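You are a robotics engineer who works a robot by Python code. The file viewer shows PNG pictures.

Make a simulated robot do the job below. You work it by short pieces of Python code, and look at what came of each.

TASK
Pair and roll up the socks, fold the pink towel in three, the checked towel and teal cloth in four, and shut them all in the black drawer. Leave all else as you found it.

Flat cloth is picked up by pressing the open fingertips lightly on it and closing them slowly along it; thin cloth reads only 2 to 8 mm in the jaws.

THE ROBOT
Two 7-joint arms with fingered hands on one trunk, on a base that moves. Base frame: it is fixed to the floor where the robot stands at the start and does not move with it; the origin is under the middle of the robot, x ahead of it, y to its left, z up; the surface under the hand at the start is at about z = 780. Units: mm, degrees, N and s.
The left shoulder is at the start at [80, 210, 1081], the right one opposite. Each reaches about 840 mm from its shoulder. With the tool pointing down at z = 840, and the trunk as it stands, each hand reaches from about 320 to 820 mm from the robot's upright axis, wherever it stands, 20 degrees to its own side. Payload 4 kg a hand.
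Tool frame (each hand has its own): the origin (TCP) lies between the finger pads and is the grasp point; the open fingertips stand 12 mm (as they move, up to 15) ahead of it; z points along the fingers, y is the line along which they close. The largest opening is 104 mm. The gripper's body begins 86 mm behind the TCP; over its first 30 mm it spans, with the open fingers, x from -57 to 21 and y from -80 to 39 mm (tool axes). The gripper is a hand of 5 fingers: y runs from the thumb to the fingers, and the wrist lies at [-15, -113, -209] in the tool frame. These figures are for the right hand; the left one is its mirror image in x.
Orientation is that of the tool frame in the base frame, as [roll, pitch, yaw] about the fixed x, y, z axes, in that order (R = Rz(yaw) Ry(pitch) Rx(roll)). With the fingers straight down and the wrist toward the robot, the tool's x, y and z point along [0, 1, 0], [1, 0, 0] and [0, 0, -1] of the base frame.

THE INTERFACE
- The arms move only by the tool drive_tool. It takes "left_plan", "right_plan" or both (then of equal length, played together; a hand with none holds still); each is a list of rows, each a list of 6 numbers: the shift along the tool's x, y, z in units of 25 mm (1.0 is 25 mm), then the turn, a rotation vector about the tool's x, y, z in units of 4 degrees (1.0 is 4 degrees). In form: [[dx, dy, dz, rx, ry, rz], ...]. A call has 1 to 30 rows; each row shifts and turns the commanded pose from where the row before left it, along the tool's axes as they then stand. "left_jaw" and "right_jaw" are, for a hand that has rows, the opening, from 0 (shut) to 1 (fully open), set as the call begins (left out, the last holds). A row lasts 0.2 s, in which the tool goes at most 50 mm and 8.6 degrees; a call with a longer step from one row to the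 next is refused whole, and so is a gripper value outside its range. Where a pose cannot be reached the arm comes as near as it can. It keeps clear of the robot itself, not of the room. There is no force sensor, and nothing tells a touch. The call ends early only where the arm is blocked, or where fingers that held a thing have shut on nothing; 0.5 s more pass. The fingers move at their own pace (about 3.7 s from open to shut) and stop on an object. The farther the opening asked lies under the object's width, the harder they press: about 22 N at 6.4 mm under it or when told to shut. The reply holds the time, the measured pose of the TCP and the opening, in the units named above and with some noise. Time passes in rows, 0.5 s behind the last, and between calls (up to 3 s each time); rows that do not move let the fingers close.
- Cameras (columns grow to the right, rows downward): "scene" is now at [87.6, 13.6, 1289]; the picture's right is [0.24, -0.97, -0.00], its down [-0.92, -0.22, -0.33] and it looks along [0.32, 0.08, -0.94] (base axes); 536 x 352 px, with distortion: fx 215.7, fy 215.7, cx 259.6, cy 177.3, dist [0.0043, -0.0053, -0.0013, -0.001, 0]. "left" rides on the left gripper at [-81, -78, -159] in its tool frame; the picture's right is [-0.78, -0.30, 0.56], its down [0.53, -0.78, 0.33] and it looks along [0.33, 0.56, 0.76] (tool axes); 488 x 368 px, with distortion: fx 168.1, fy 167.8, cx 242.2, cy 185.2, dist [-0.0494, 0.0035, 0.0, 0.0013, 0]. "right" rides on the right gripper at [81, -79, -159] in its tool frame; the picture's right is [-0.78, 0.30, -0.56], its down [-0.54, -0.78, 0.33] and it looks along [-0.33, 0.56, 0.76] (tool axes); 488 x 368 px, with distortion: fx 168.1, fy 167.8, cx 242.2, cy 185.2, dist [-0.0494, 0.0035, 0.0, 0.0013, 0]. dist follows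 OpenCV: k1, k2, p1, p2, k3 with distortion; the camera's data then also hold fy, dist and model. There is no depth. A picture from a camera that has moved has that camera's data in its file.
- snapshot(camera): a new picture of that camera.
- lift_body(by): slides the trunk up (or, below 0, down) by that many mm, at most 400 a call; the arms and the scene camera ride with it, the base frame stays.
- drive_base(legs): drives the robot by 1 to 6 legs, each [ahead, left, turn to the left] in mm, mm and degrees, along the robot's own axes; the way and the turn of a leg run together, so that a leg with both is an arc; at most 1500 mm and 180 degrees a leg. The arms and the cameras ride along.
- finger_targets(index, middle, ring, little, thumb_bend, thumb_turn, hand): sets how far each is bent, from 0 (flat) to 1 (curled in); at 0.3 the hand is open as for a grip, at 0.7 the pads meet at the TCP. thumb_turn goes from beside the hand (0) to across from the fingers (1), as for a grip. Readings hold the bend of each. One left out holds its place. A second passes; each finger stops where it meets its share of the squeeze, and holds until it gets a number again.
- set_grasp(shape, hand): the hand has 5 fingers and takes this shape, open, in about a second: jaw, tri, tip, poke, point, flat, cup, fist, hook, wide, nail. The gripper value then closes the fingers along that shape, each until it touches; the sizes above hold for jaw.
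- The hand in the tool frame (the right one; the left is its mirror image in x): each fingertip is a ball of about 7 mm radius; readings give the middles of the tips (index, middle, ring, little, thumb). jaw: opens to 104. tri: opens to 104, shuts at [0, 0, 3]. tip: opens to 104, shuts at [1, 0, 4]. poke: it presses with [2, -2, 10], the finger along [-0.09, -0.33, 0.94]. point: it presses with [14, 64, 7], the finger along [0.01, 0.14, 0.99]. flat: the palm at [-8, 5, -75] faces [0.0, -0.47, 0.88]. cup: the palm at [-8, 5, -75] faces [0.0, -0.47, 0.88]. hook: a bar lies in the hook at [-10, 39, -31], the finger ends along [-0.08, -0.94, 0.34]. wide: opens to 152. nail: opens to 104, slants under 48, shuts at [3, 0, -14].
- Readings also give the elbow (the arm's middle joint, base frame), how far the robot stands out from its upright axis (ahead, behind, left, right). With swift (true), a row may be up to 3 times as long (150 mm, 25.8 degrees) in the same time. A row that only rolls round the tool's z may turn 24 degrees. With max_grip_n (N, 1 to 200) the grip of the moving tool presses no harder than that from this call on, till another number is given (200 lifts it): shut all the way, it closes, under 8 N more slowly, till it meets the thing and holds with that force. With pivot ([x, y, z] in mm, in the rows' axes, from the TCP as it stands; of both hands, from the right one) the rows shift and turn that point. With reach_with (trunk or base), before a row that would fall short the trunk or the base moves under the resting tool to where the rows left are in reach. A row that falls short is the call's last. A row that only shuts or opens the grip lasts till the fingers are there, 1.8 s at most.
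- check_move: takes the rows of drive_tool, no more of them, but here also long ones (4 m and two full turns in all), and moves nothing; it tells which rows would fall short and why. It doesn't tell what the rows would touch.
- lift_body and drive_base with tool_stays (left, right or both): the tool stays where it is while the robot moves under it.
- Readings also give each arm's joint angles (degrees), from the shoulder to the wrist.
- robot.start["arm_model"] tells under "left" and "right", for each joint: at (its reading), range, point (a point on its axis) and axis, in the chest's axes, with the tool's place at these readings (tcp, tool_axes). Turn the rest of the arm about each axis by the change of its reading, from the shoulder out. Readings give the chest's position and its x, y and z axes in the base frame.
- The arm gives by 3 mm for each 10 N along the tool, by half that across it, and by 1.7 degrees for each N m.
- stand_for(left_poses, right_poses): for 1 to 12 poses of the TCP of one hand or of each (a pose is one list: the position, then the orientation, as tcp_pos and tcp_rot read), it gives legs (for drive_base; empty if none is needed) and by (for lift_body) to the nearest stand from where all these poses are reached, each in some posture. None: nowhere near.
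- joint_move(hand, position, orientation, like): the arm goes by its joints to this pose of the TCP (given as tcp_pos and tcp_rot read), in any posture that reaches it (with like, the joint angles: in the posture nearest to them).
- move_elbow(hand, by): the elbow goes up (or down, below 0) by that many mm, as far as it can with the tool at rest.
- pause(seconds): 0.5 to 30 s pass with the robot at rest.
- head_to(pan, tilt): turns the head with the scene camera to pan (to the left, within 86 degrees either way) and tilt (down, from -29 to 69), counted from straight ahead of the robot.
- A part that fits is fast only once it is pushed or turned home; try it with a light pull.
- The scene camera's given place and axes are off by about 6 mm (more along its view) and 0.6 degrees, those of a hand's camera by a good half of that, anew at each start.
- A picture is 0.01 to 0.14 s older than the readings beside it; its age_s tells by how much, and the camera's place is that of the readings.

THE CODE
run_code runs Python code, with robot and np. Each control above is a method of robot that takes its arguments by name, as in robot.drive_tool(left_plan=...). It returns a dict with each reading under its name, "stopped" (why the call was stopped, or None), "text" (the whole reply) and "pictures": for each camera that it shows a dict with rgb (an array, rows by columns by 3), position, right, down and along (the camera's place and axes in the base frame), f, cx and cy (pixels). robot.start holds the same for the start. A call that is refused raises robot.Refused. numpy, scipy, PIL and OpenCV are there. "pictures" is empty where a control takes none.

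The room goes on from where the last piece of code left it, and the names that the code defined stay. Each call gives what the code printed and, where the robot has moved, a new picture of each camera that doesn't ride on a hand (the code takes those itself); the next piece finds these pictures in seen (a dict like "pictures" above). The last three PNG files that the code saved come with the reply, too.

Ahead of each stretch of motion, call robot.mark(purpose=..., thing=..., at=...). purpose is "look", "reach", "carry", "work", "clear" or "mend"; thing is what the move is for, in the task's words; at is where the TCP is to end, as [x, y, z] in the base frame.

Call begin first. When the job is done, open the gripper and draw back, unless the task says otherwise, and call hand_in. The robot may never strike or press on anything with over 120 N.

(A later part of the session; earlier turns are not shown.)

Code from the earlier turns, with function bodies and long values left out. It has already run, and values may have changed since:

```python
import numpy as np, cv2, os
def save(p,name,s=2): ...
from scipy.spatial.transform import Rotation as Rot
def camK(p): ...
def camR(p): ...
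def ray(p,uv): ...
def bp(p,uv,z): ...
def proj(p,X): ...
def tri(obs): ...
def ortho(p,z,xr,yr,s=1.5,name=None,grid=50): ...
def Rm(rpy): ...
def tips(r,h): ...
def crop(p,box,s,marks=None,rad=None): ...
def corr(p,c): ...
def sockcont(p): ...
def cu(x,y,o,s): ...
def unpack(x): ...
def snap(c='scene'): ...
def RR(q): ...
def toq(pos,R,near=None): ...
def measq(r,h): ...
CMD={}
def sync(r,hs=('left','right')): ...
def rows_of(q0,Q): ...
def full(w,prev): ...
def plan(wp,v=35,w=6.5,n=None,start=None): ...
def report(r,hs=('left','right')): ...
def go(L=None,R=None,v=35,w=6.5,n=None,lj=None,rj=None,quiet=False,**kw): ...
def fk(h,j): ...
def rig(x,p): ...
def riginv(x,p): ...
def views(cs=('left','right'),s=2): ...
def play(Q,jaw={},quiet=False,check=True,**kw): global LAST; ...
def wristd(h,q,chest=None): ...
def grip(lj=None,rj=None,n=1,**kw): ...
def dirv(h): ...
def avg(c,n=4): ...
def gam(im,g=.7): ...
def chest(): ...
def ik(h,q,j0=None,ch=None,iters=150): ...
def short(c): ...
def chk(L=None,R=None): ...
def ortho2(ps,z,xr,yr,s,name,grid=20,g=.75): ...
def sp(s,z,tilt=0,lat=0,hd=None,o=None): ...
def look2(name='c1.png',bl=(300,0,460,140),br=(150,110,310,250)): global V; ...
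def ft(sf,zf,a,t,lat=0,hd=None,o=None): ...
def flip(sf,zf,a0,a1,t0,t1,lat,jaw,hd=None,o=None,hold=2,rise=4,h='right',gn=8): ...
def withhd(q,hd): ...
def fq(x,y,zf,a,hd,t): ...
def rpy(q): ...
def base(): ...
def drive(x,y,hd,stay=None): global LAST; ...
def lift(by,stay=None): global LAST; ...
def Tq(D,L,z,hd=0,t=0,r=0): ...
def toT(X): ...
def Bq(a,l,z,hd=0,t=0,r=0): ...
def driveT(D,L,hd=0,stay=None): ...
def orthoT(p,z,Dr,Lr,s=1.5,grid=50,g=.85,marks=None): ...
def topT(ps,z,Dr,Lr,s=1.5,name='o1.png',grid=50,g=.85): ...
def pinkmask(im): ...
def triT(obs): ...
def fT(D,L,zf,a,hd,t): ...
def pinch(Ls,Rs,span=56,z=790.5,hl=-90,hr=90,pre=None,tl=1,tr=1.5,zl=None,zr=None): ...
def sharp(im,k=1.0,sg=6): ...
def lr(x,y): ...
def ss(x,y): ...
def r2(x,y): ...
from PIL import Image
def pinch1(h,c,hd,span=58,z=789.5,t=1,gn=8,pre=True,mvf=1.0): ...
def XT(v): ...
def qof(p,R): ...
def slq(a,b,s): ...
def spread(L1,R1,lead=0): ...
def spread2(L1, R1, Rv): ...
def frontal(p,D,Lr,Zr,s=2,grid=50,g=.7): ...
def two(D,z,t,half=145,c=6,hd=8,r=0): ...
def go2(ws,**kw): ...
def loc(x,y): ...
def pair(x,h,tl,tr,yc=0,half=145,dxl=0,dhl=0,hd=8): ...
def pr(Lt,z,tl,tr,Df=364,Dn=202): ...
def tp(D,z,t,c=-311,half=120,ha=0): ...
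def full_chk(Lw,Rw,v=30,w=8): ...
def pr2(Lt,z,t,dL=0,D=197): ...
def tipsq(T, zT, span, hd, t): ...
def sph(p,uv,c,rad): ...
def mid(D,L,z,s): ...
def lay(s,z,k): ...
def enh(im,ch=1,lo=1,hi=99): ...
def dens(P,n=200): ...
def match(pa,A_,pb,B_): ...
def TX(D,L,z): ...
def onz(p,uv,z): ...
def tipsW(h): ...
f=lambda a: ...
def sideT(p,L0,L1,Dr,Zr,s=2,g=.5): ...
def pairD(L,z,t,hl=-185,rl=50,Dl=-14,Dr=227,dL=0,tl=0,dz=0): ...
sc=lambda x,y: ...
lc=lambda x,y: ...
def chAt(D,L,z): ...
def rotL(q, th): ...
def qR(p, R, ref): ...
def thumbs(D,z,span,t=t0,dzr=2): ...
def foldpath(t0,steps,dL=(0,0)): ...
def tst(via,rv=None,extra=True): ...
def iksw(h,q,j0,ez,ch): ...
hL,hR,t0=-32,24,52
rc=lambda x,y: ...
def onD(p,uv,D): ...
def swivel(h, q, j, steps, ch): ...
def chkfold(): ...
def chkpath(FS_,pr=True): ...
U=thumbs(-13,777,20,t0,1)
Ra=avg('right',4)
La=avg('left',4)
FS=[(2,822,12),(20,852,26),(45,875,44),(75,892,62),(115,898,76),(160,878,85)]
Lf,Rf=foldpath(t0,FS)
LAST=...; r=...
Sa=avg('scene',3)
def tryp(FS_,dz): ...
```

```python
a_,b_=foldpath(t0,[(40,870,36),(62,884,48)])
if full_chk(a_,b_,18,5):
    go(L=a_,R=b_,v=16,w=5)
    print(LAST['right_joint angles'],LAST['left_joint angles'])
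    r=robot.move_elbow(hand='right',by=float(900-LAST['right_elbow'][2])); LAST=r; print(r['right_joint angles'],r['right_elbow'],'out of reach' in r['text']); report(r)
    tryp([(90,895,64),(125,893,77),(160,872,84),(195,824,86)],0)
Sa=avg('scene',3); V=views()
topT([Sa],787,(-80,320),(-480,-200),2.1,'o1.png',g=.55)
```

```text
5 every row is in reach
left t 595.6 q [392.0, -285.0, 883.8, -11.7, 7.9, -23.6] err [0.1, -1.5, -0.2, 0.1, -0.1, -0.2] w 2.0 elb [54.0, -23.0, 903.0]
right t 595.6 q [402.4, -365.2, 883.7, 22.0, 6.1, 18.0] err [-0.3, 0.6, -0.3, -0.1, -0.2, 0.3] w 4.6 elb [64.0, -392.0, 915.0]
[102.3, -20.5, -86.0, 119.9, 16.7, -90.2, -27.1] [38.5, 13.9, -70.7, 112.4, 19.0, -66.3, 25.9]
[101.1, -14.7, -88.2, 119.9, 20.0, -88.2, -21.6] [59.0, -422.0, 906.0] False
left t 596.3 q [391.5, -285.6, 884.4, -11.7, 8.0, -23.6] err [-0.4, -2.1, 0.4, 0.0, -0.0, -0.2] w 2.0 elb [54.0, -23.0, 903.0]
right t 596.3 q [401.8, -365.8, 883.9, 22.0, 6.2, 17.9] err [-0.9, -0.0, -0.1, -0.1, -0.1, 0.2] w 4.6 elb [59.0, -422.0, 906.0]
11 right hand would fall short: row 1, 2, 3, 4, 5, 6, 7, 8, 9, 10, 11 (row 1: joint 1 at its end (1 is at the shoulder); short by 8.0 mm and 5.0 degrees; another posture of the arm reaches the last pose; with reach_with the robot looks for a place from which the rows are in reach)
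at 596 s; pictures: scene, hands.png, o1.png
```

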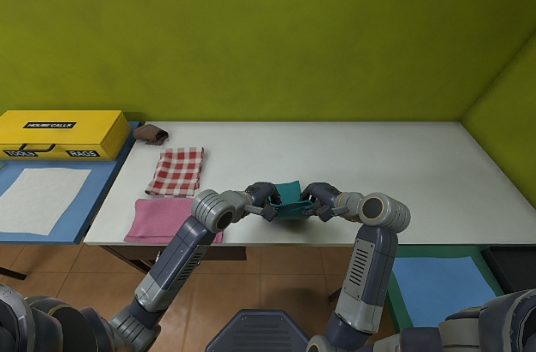

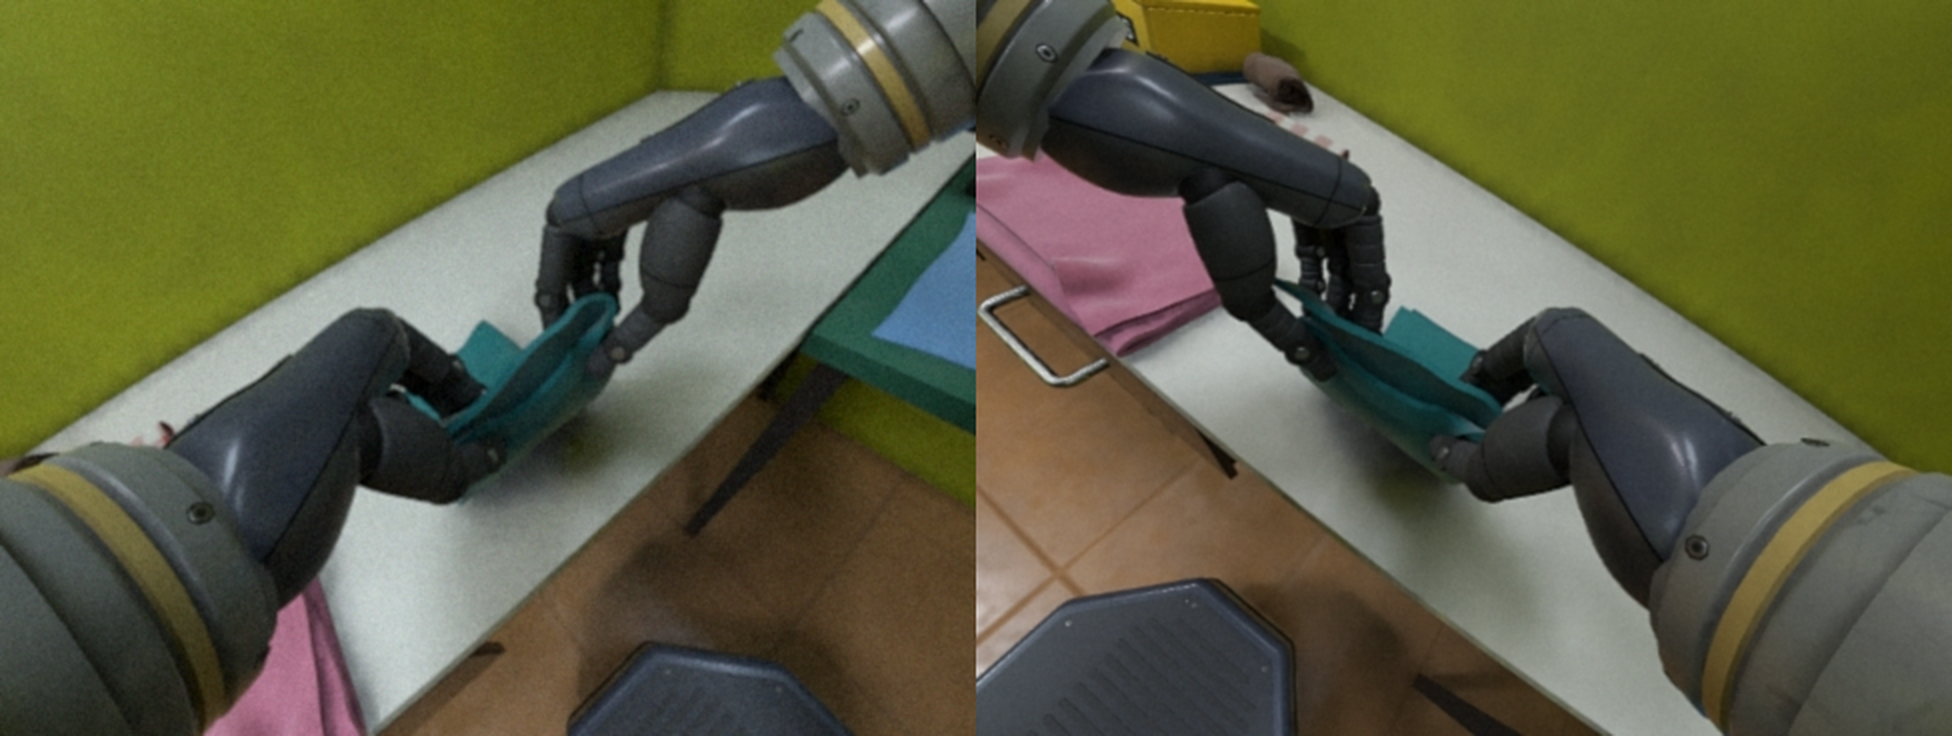

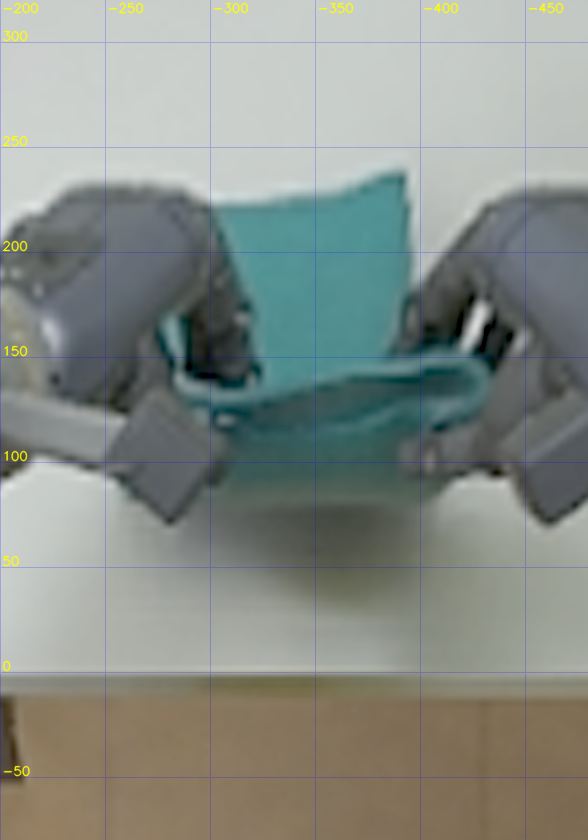

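```python
ch=chest()
for o in swivel('right',CMD['right'],LAST['right_joint angles'],-24,ch)[::2]: print(o)
def tryR(W):
    Q=plan({'right':W},18,6)['right']; c=robot.check_move(right_plan=rows_of(CMD['right'],Q)); print(len(Q),c['text'].split('\n')[0][:330])
a_,b_=foldpath(t0,[(90,895,64),(125,893,77),(160,872,84),(195,824,86)]); tryR(b_)
a_,b_=foldpath(t0,[(100,890,50),(135,885,60),(168,865,76),(195,824,86)]); tryR(b_)
a_,b_=foldpath(t0,[(100,885,40),(140,880,48),(172,860,68),(195,824,86)]); tryR(b_)
```

```text
(array([103., -12., -92., 119.,  21., -87., -19.]), array([-287., -404.,  902.]))
(array([106.,  -7., -98., 119.,  24., -85., -14.]), array([-291., -431.,  898.]))
(array([ 112.,   -4., -105.,  119.,   25.,  -84.,  -12.]), array([-293., -445.,  896.]))
(array([ 118.,   -3., -113.,  119.,   26.,  -83.,  -11.]), array([-294., -452.,  896.]))
(array([ 125.,   -2., -120.,  119.,   26.,  -83.,  -10.]), array([-294., -456.,  896.]))
(array([ 132.,   -2., -127.,  119.,   26.,  -83.,  -10.]), array([-295., -458.,  896.]))
(array([ 139.,   -2., -134.,  119.,   27.,  -83.,   -9.]), array([-295., -460.,  895.]))
(array([ 146.,   -2., -141.,  119.,   27.,  -83.,   -9.]), array([-295., -462.,  895.]))
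(array([ 153.,   -1., -149.,  119.,   27.,  -83.,   -9.]), array([-295., -463.,  895.]))
(array([ 160.,   -1., -156.,  119.,   27.,  -82.,   -9.]), array([-295., -464.,  895.]))
(array([ 167.,   -1., -163.,  119.,   27.,  -82.,   -9.]), array([-295., -465.,  895.]))
(array([ 174.,   -1., -170.,  119.,   27.,  -82.,   -8.]), array([-295., -466.,  895.]))
11 right hand would fall short: row 1, 2, 3, 4, 5, 6, 7, 8, 9, 10, 11 (row 1: joint 1 at its end (1 is at the shoulder); short by 8.0 mm and 5.0 degrees; another posture of the arm reaches the last pose; with reach_with the robot looks for a place from which the rows are in reach)
10 right hand would fall short: row 1, 2, 3, 4, 5, 6, 7, 8, 9, 10 (row 1: joint 1 at its end (1 is at the shoulder); short by 11.0 mm and 0.0 degrees; another posture of the arm reaches the last pose; with reach_with the robot looks for a place from which the rows are in reach)
11 every row is in reach
at 596 s; pictures: scene
```

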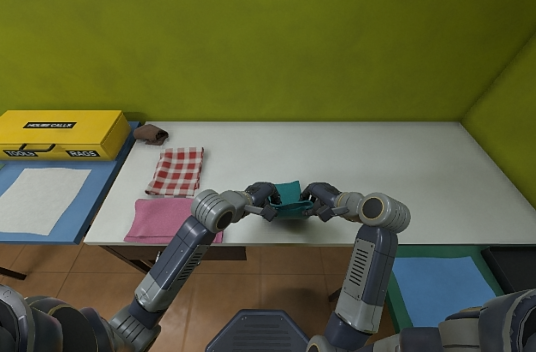

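```python
for FS_ in ([(100,885,44),(135,880,54),(165,866,72),(190,830,86)],[(100,885,42),(138,880,51),(168,862,70),(190,830,86)],[(100,885,40),(140,880,48),(172,860,68),(190,830,86)]):
    a_,b_=foldpath(t0,FS_)
    if full_chk(a_,b_,15,6) and full_chk(a_[:3],b_[:3],15,6):
        go(L=a_[:3],R=b_[:3],v=15,w=6); print(FS_); break
print(LAST['right_joint angles'],LAST['left_joint angles'],LAST['left_fingertips'],LAST['right_fingertips'])
Sa=avg('scene',3); V=views()
topT([Sa,V['left'],V['right']],787,(0,320),(-470,-200),2.1,'o1.png',g=.55)
```

```text
11 right hand would fall short: row 2, 3, 4, 5, 6, 7, 8, 9, 10, 11 (row 2: joint 1 at its end (1 is at the shoulder); short by 6.0 mm and 0.0 degrees; another posture of the arm reaches the last pose; with reach_with the robot looks for a place from which the rows are in reach)
11 right hand would fall short: row 3, 4, 5, 6, 7, 8, 9, 10, 11 (row 3: joint 1 at its end (1 is at the shoulder); short by 12.0 mm and 0.0 degrees; another posture of the arm reaches the last pose; with reach_with the robot looks for a place from which the rows are in reach)
12 every row is in reach
9 every row is in reach
left t 599.1 q [500.5, -271.2, 860.5, -12.0, -11.0, -30.1] err [-0.4, -2.0, 0.5, -0.1, -0.1, -0.1] w 2.0 elb [201.0, 17.0, 976.0]
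right t 599.1 q [511.0, -351.4, 859.6, 22.1, -12.8, 22.6] err [-0.8, 0.0, -0.4, -0.3, 0.3, -0.2] w 4.6 elb [241.0, -623.0, 978.0]
[(100, 885, 40), (140, 880, 48), (172, 860, 68), (190, 830, 86)]
[38.9, 45.4, -60.2, 82.1, 53.8, -76.3, 18.9] [17.4, 45.2, -55.9, 75.3, 51.7, -67.2, 29.6] [[-6.2, 6.9, 4.9], [10.9, 5.4, 3.5], [27.0, -0.3, 0.9], [42.8, 1.9, -12.4], [-1.0, -11.2, 2.7]] [[7.2, 9.4, 4.0], [-10.6, 8.7, 3.5], [-27.3, 3.7, 0.0], [-41.7, 4.8, -12.6], [2.2, -8.4, 2.8]]
at 599 s; pictures: scene, hands.png, o1.png
```

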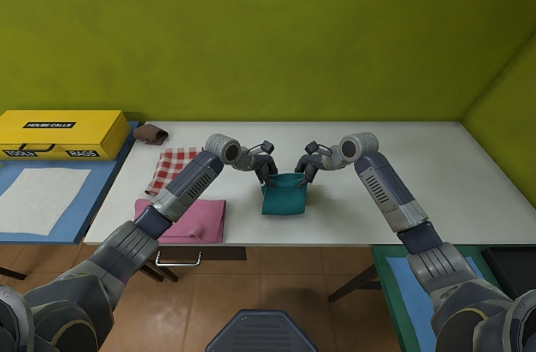

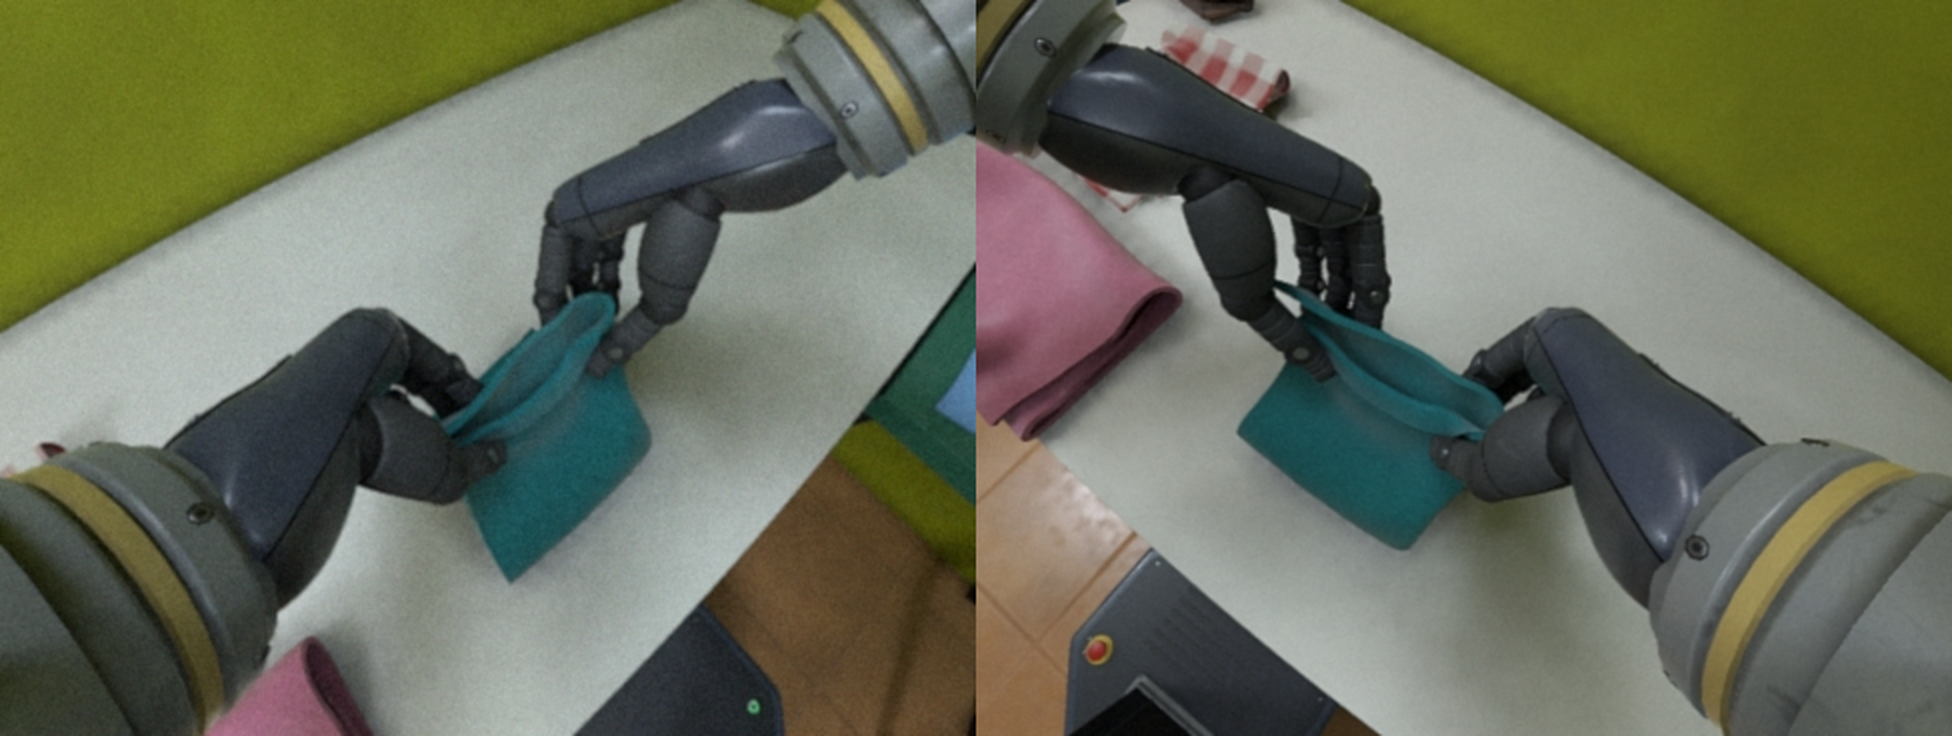

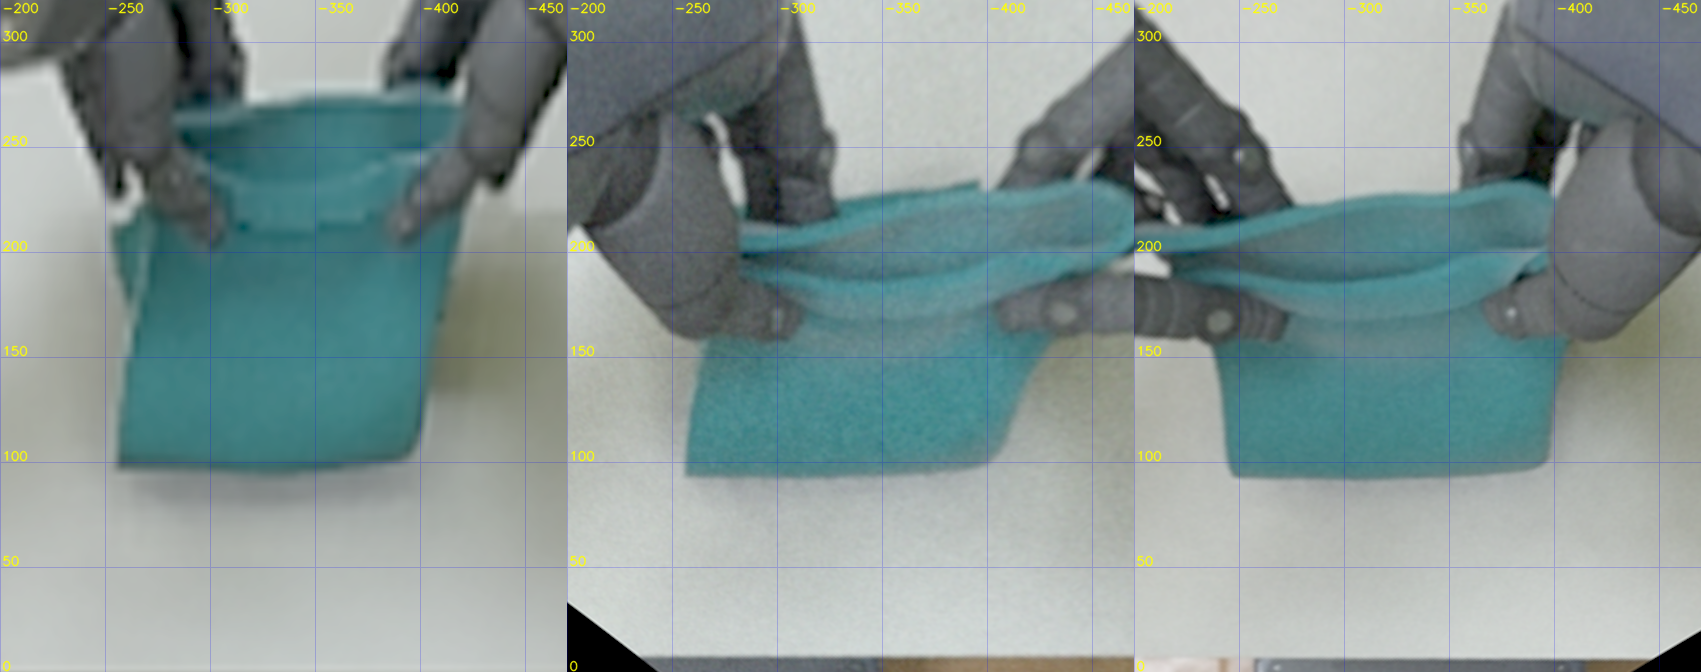

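```python
def landp(Dl,Dr,z,th,dL=11,dz=4):
    out=[]
    for k,h,D,zz in ((0,'left',Dl,z),(1,'right',Dr,z+dz)):
        q0=thumbs(-13,776,16,t0)[k]; R=Rot.from_euler('z',2,degrees=True).as_matrix()@rotL(q0,th)
        out.append(qR(TX(D,toT(q0)[1]+dL,zz),R,CMD[h]))
    return out
P=[landp(180,185,838,80,7,2),landp(181,189,818,88)]
P2=[landp(186,194,824,88),landp(215,223,830,78),landp(232,240,870,55)]
if full_chk([p[0] for p in P+P2],[p[1] for p in P+P2],12,5):
    go(L=[p[0] for p in P],R=[p[1] for p in P],v=11,w=5)
Sa=avg('scene',3); V=views()
topT([Sa,V['left'],V['right']],795,(40,300),(-450,-210),2.4,'o1.png',g=.55)
```

```text
12 every row is in reach
left t 600.6 q [509.0, -259.0, 818.8, -12.5, -29.6, -37.7] err [0.6, -1.9, 0.8, 0.0, -0.0, -0.2] w 2.0 elb [236.0, -5.0, 1000.0]
right t 600.6 q [526.7, -338.3, 821.7, 26.7, -32.2, 28.6] err [-0.5, 0.0, -0.3, -0.0, 0.1, -0.1] w 4.6 elb [305.0, -578.0, 1019.0]
at 601 s; pictures: scene, hands.png, o1.png
```

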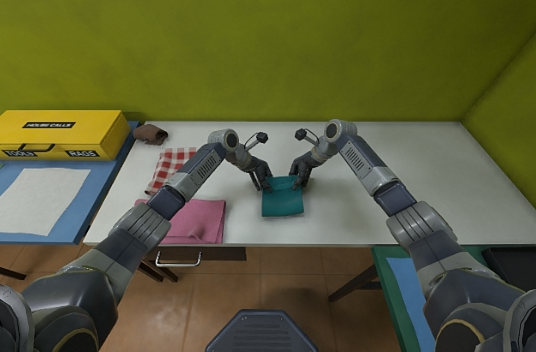

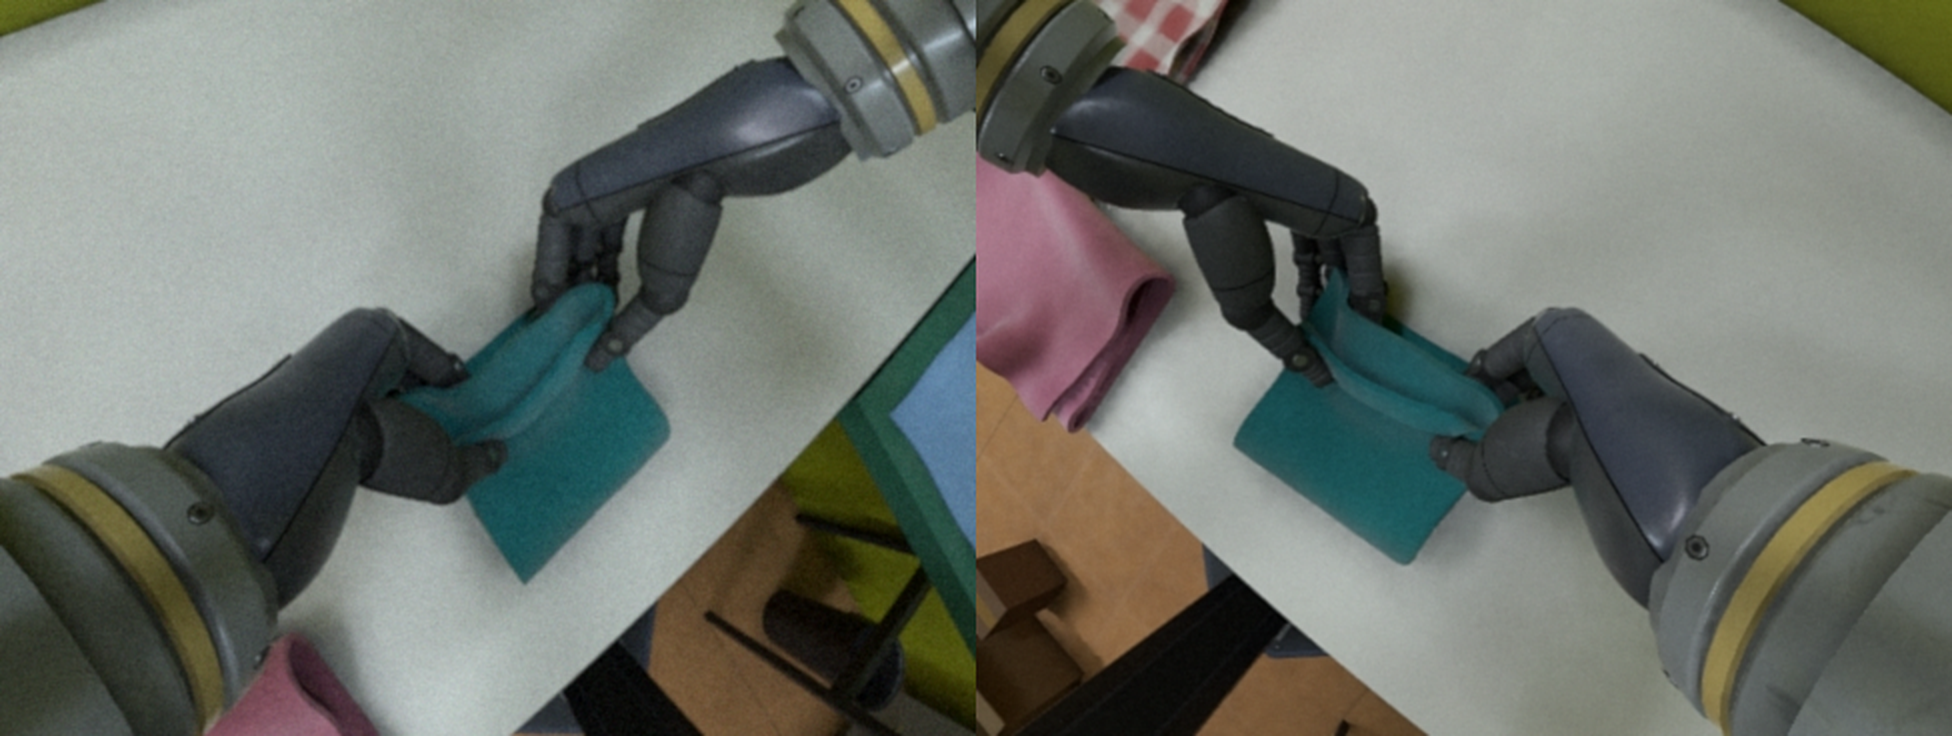

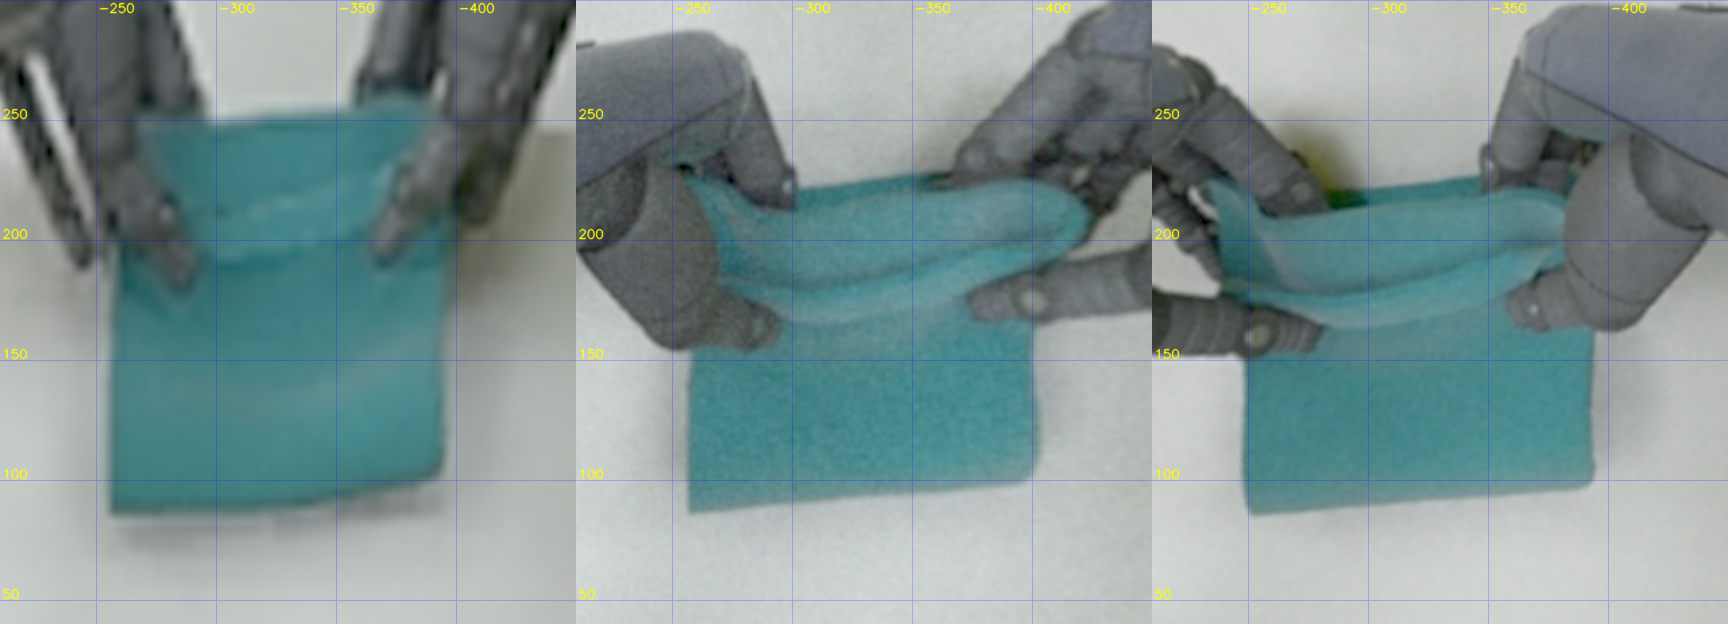

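```python
P2=[landp(182,190,826,88),landp(210,218,832,80),landp(226,234,872,55)]
robot.mark(purpose="clear",thing="teal cloth",at=[float(x) for x in P2[-1][1][:3]])
go(L=P2[0][0],R=P2[0][1],n=5,lj=.3,rj=.3,quiet=True)
go(L=[p[0] for p in P2[1:]],R=[p[1] for p in P2[1:]],v=[12,18],w=6)
Sa=avg('scene',4); V=views()
topT([Sa,V['left'],V['right']],792,(40,300),(-450,-210),2.4,'o1.png',g=.55)
```

```text
left t 604.3 q [552.4, -251.6, 872.4, -9.3, 1.5, -25.9] err [-0.6, -0.4, 0.4, 0.3, 0.1, -0.2] w 32.3 elb [200.0, 20.0, 977.0]
right t 604.3 q [571.0, -333.0, 875.4, 23.7, -0.5, 19.4] err [-0.8, -0.6, -0.6, -0.3, 0.0, -0.1] w 29.4 elb [259.0, -617.0, 989.0]
at 604 s; pictures: scene, hands.png, o1.png
```

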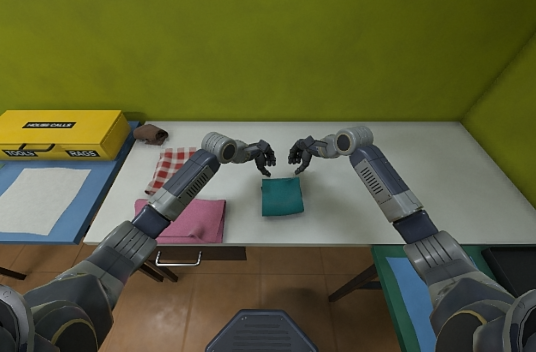

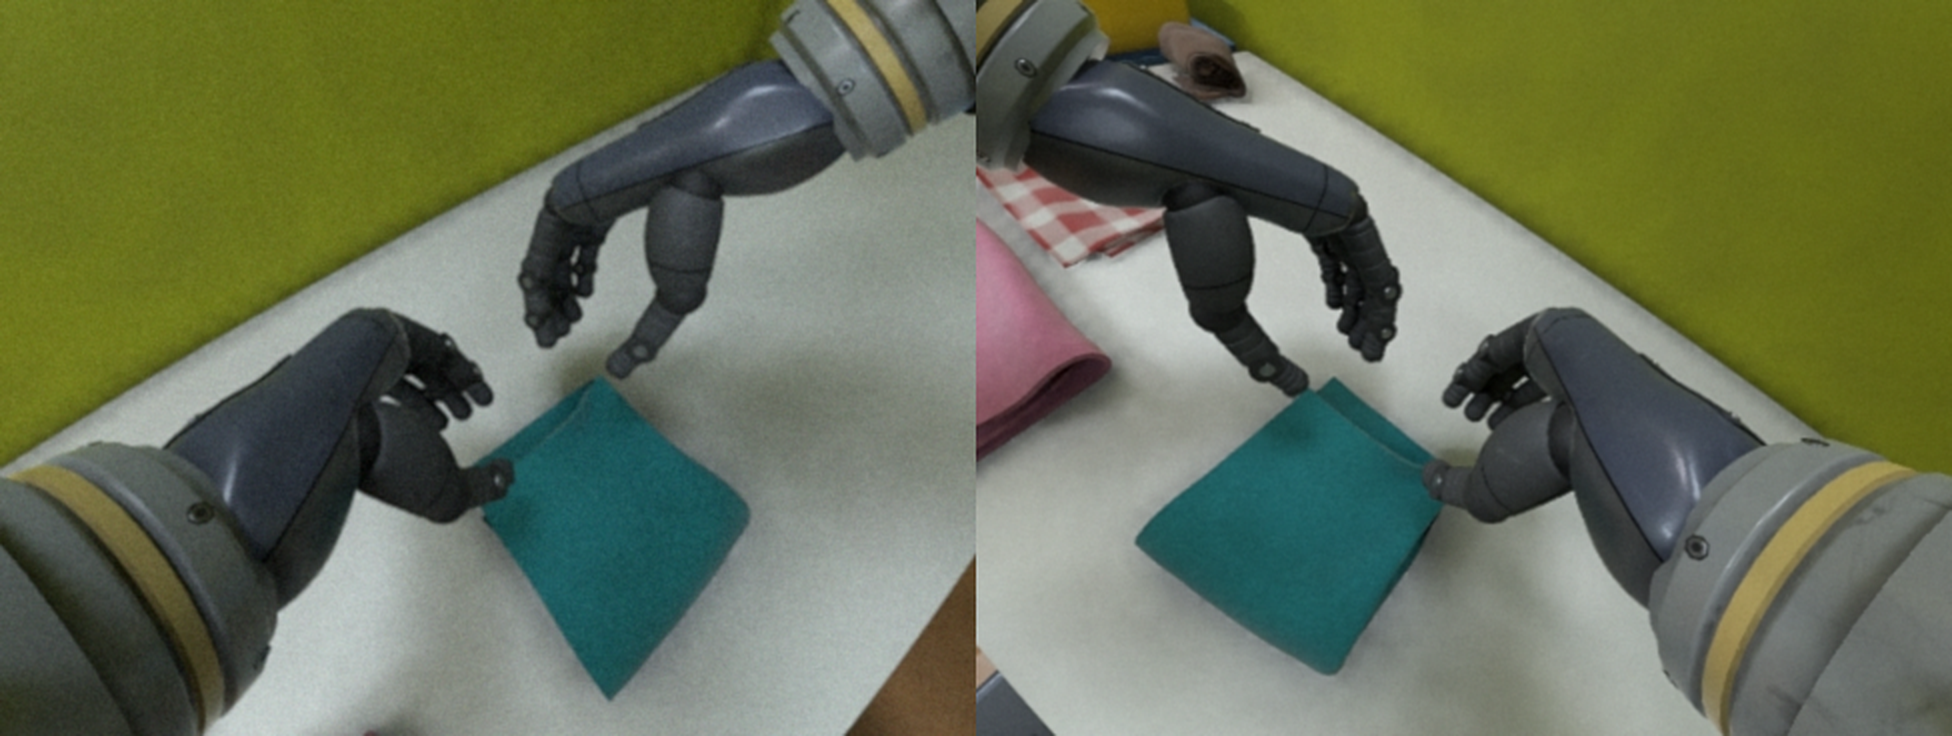

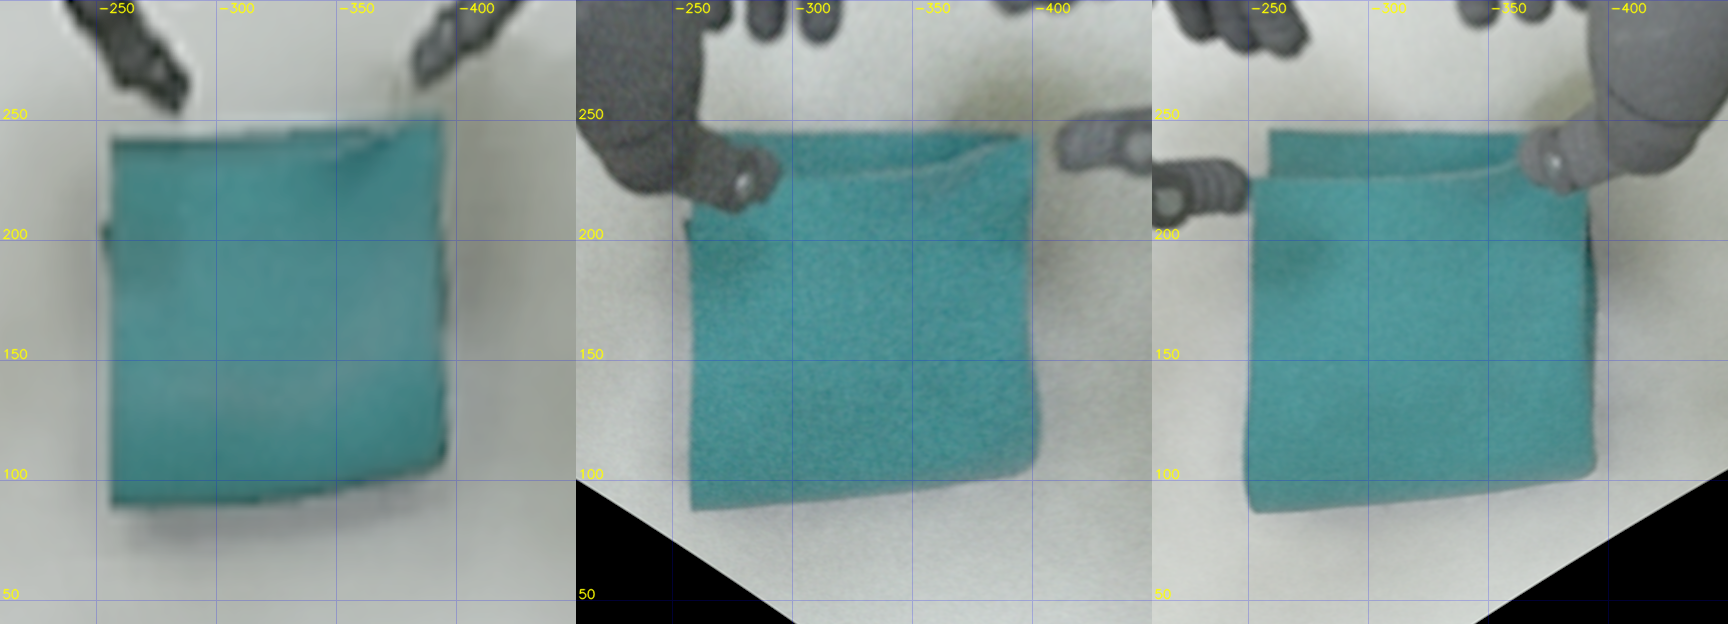

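```python
robot.mark(purpose="reach",thing="socks",at=[float(x) for x in Tq(500,232,800)[:3]])
driveT(-232,50)
print(toT(np.array(LAST['robot x, y, heading'])),[np.r_[toT(CMD[h]),CMD[h][2:]].round() for h in CMD])
Sa=avg('scene',6); V=views()
topT([Sa],805,(400,600),(120,360),4,'o1.png',g=.5)
```

```text
base [58.0, 19.8, 7.2] chest z 1195.1
left t 606.9 q [641.3, 71.3, 871.7, -9.3, 1.3, -26.0] err [0.0, 0.0, 0.0, 0.0, 0.0, 0.0] w 32.3 elb [289.0, 342.0, 977.0]
right t 606.9 q [660.7, -10.9, 875.2, 23.8, -0.6, 19.4] err [0.0, 0.0, 0.0, 0.0, 0.0, 0.0] w 29.4 elb [349.0, -295.0, 989.0]
[-229.41367896   50.17373723] [array([356.,  25., 872.,  -9.,   1., -26.]), array([364., -59., 875.,  24.,  -1.,  19.])]
at 607 s; pictures: scene, hands.png, o1.png
```

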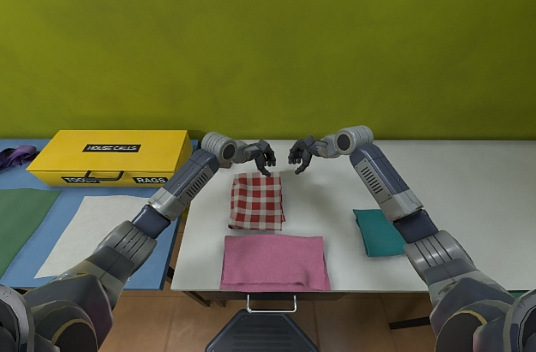

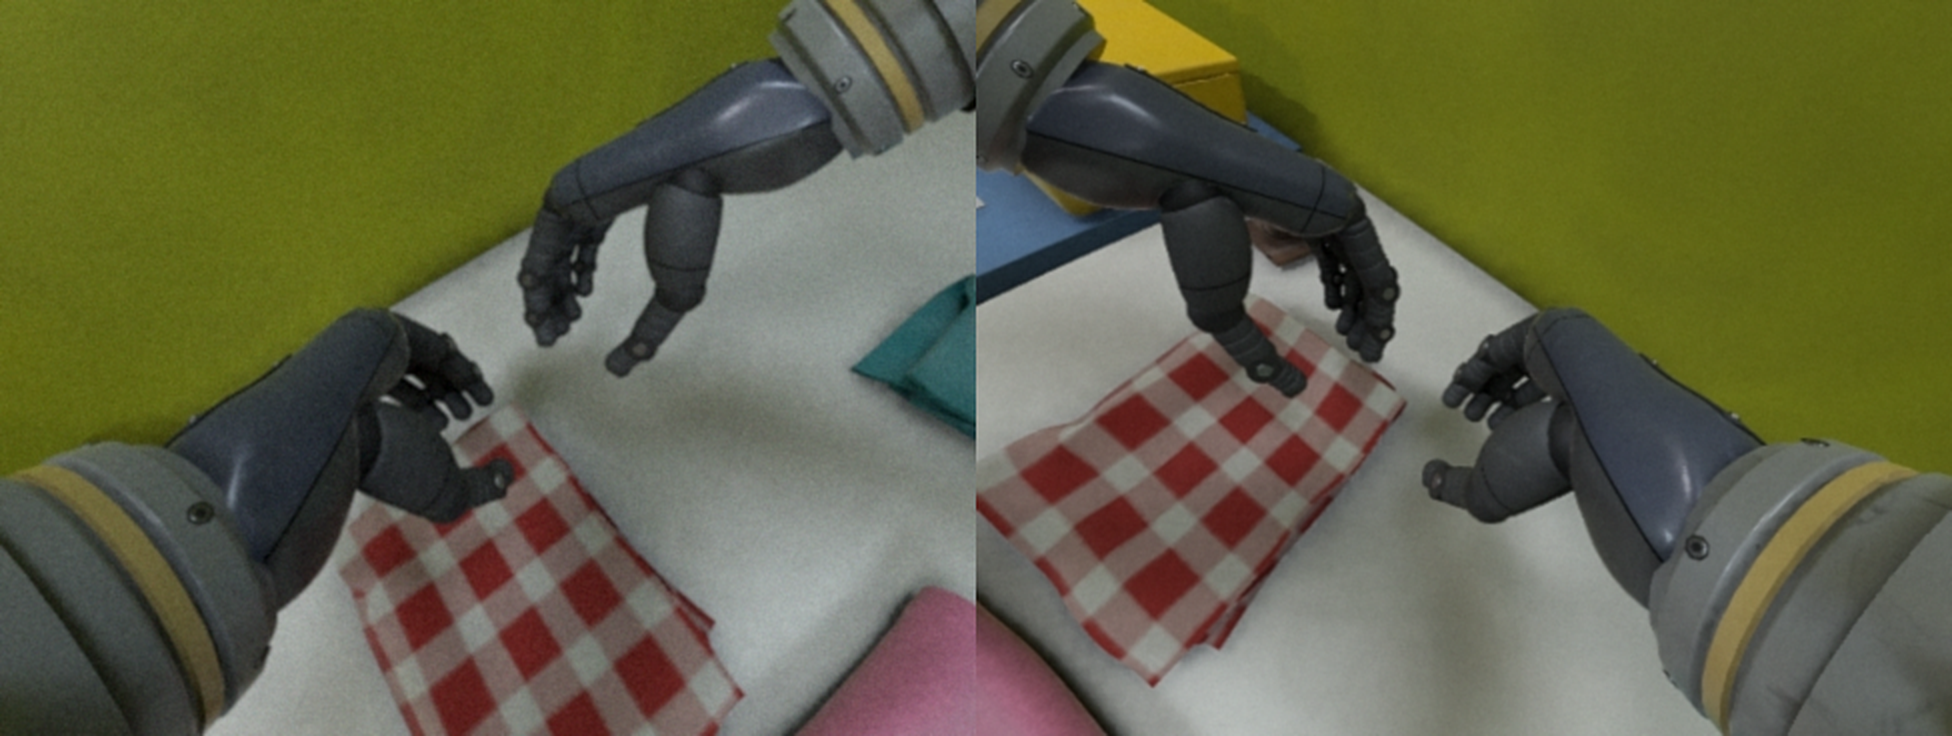

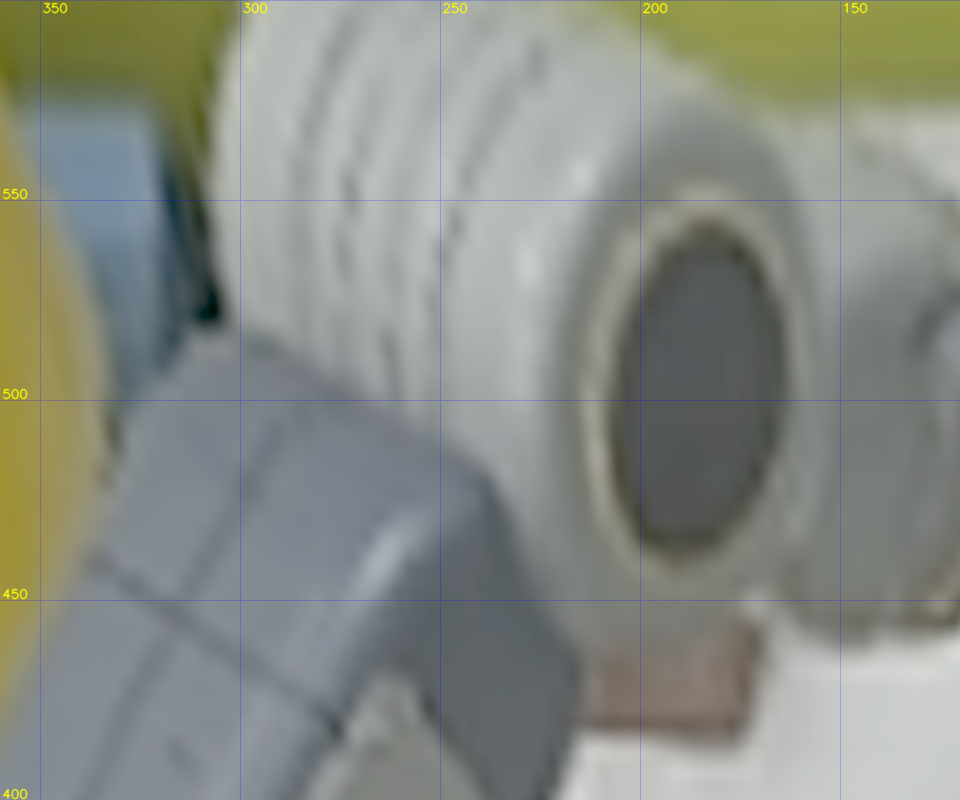

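```python
Lw=[Tq(430,130,885,-18,3,-12),Tq(478,218,865,-16,4,0)]
Rw=[Tq(320,-90,880,16,6,10),Tq(250,-120,880,15,15,0)]
if full_chk(Lw,Rw,30,7):
    go(L=Lw,R=Rw,v=[32,24],w=7,lj=.95,rj=.4,max_grip_n=6)
Sa=avg('scene',4); La=avg('left',8); Ra=avg('right',6)
Image.fromarray(gam(crop(La,(140,110,400,330),4),.45)).save('c1.png')
topT([Sa,La,Ra],800,(400,600),(120,340),2.8,'o1.png',g=.45)
```

```text
8 every row is in reach
left t 609.3 q [738.0, 278.3, 864.9, -8.6, 4.0, -0.2] err [0.5, -0.2, -0.1, -0.1, -0.0, -0.2] w 96.0 elb [320.0, 380.0, 1033.0]
right t 609.3 q [555.6, -85.8, 880.4, 22.4, 15.2, -0.1] err [0.1, 0.5, 0.4, -0.1, 0.2, -0.1] w 39.3 elb [164.0, -261.0, 906.0]
at 609 s; pictures: scene, c1.png, o1.png
```

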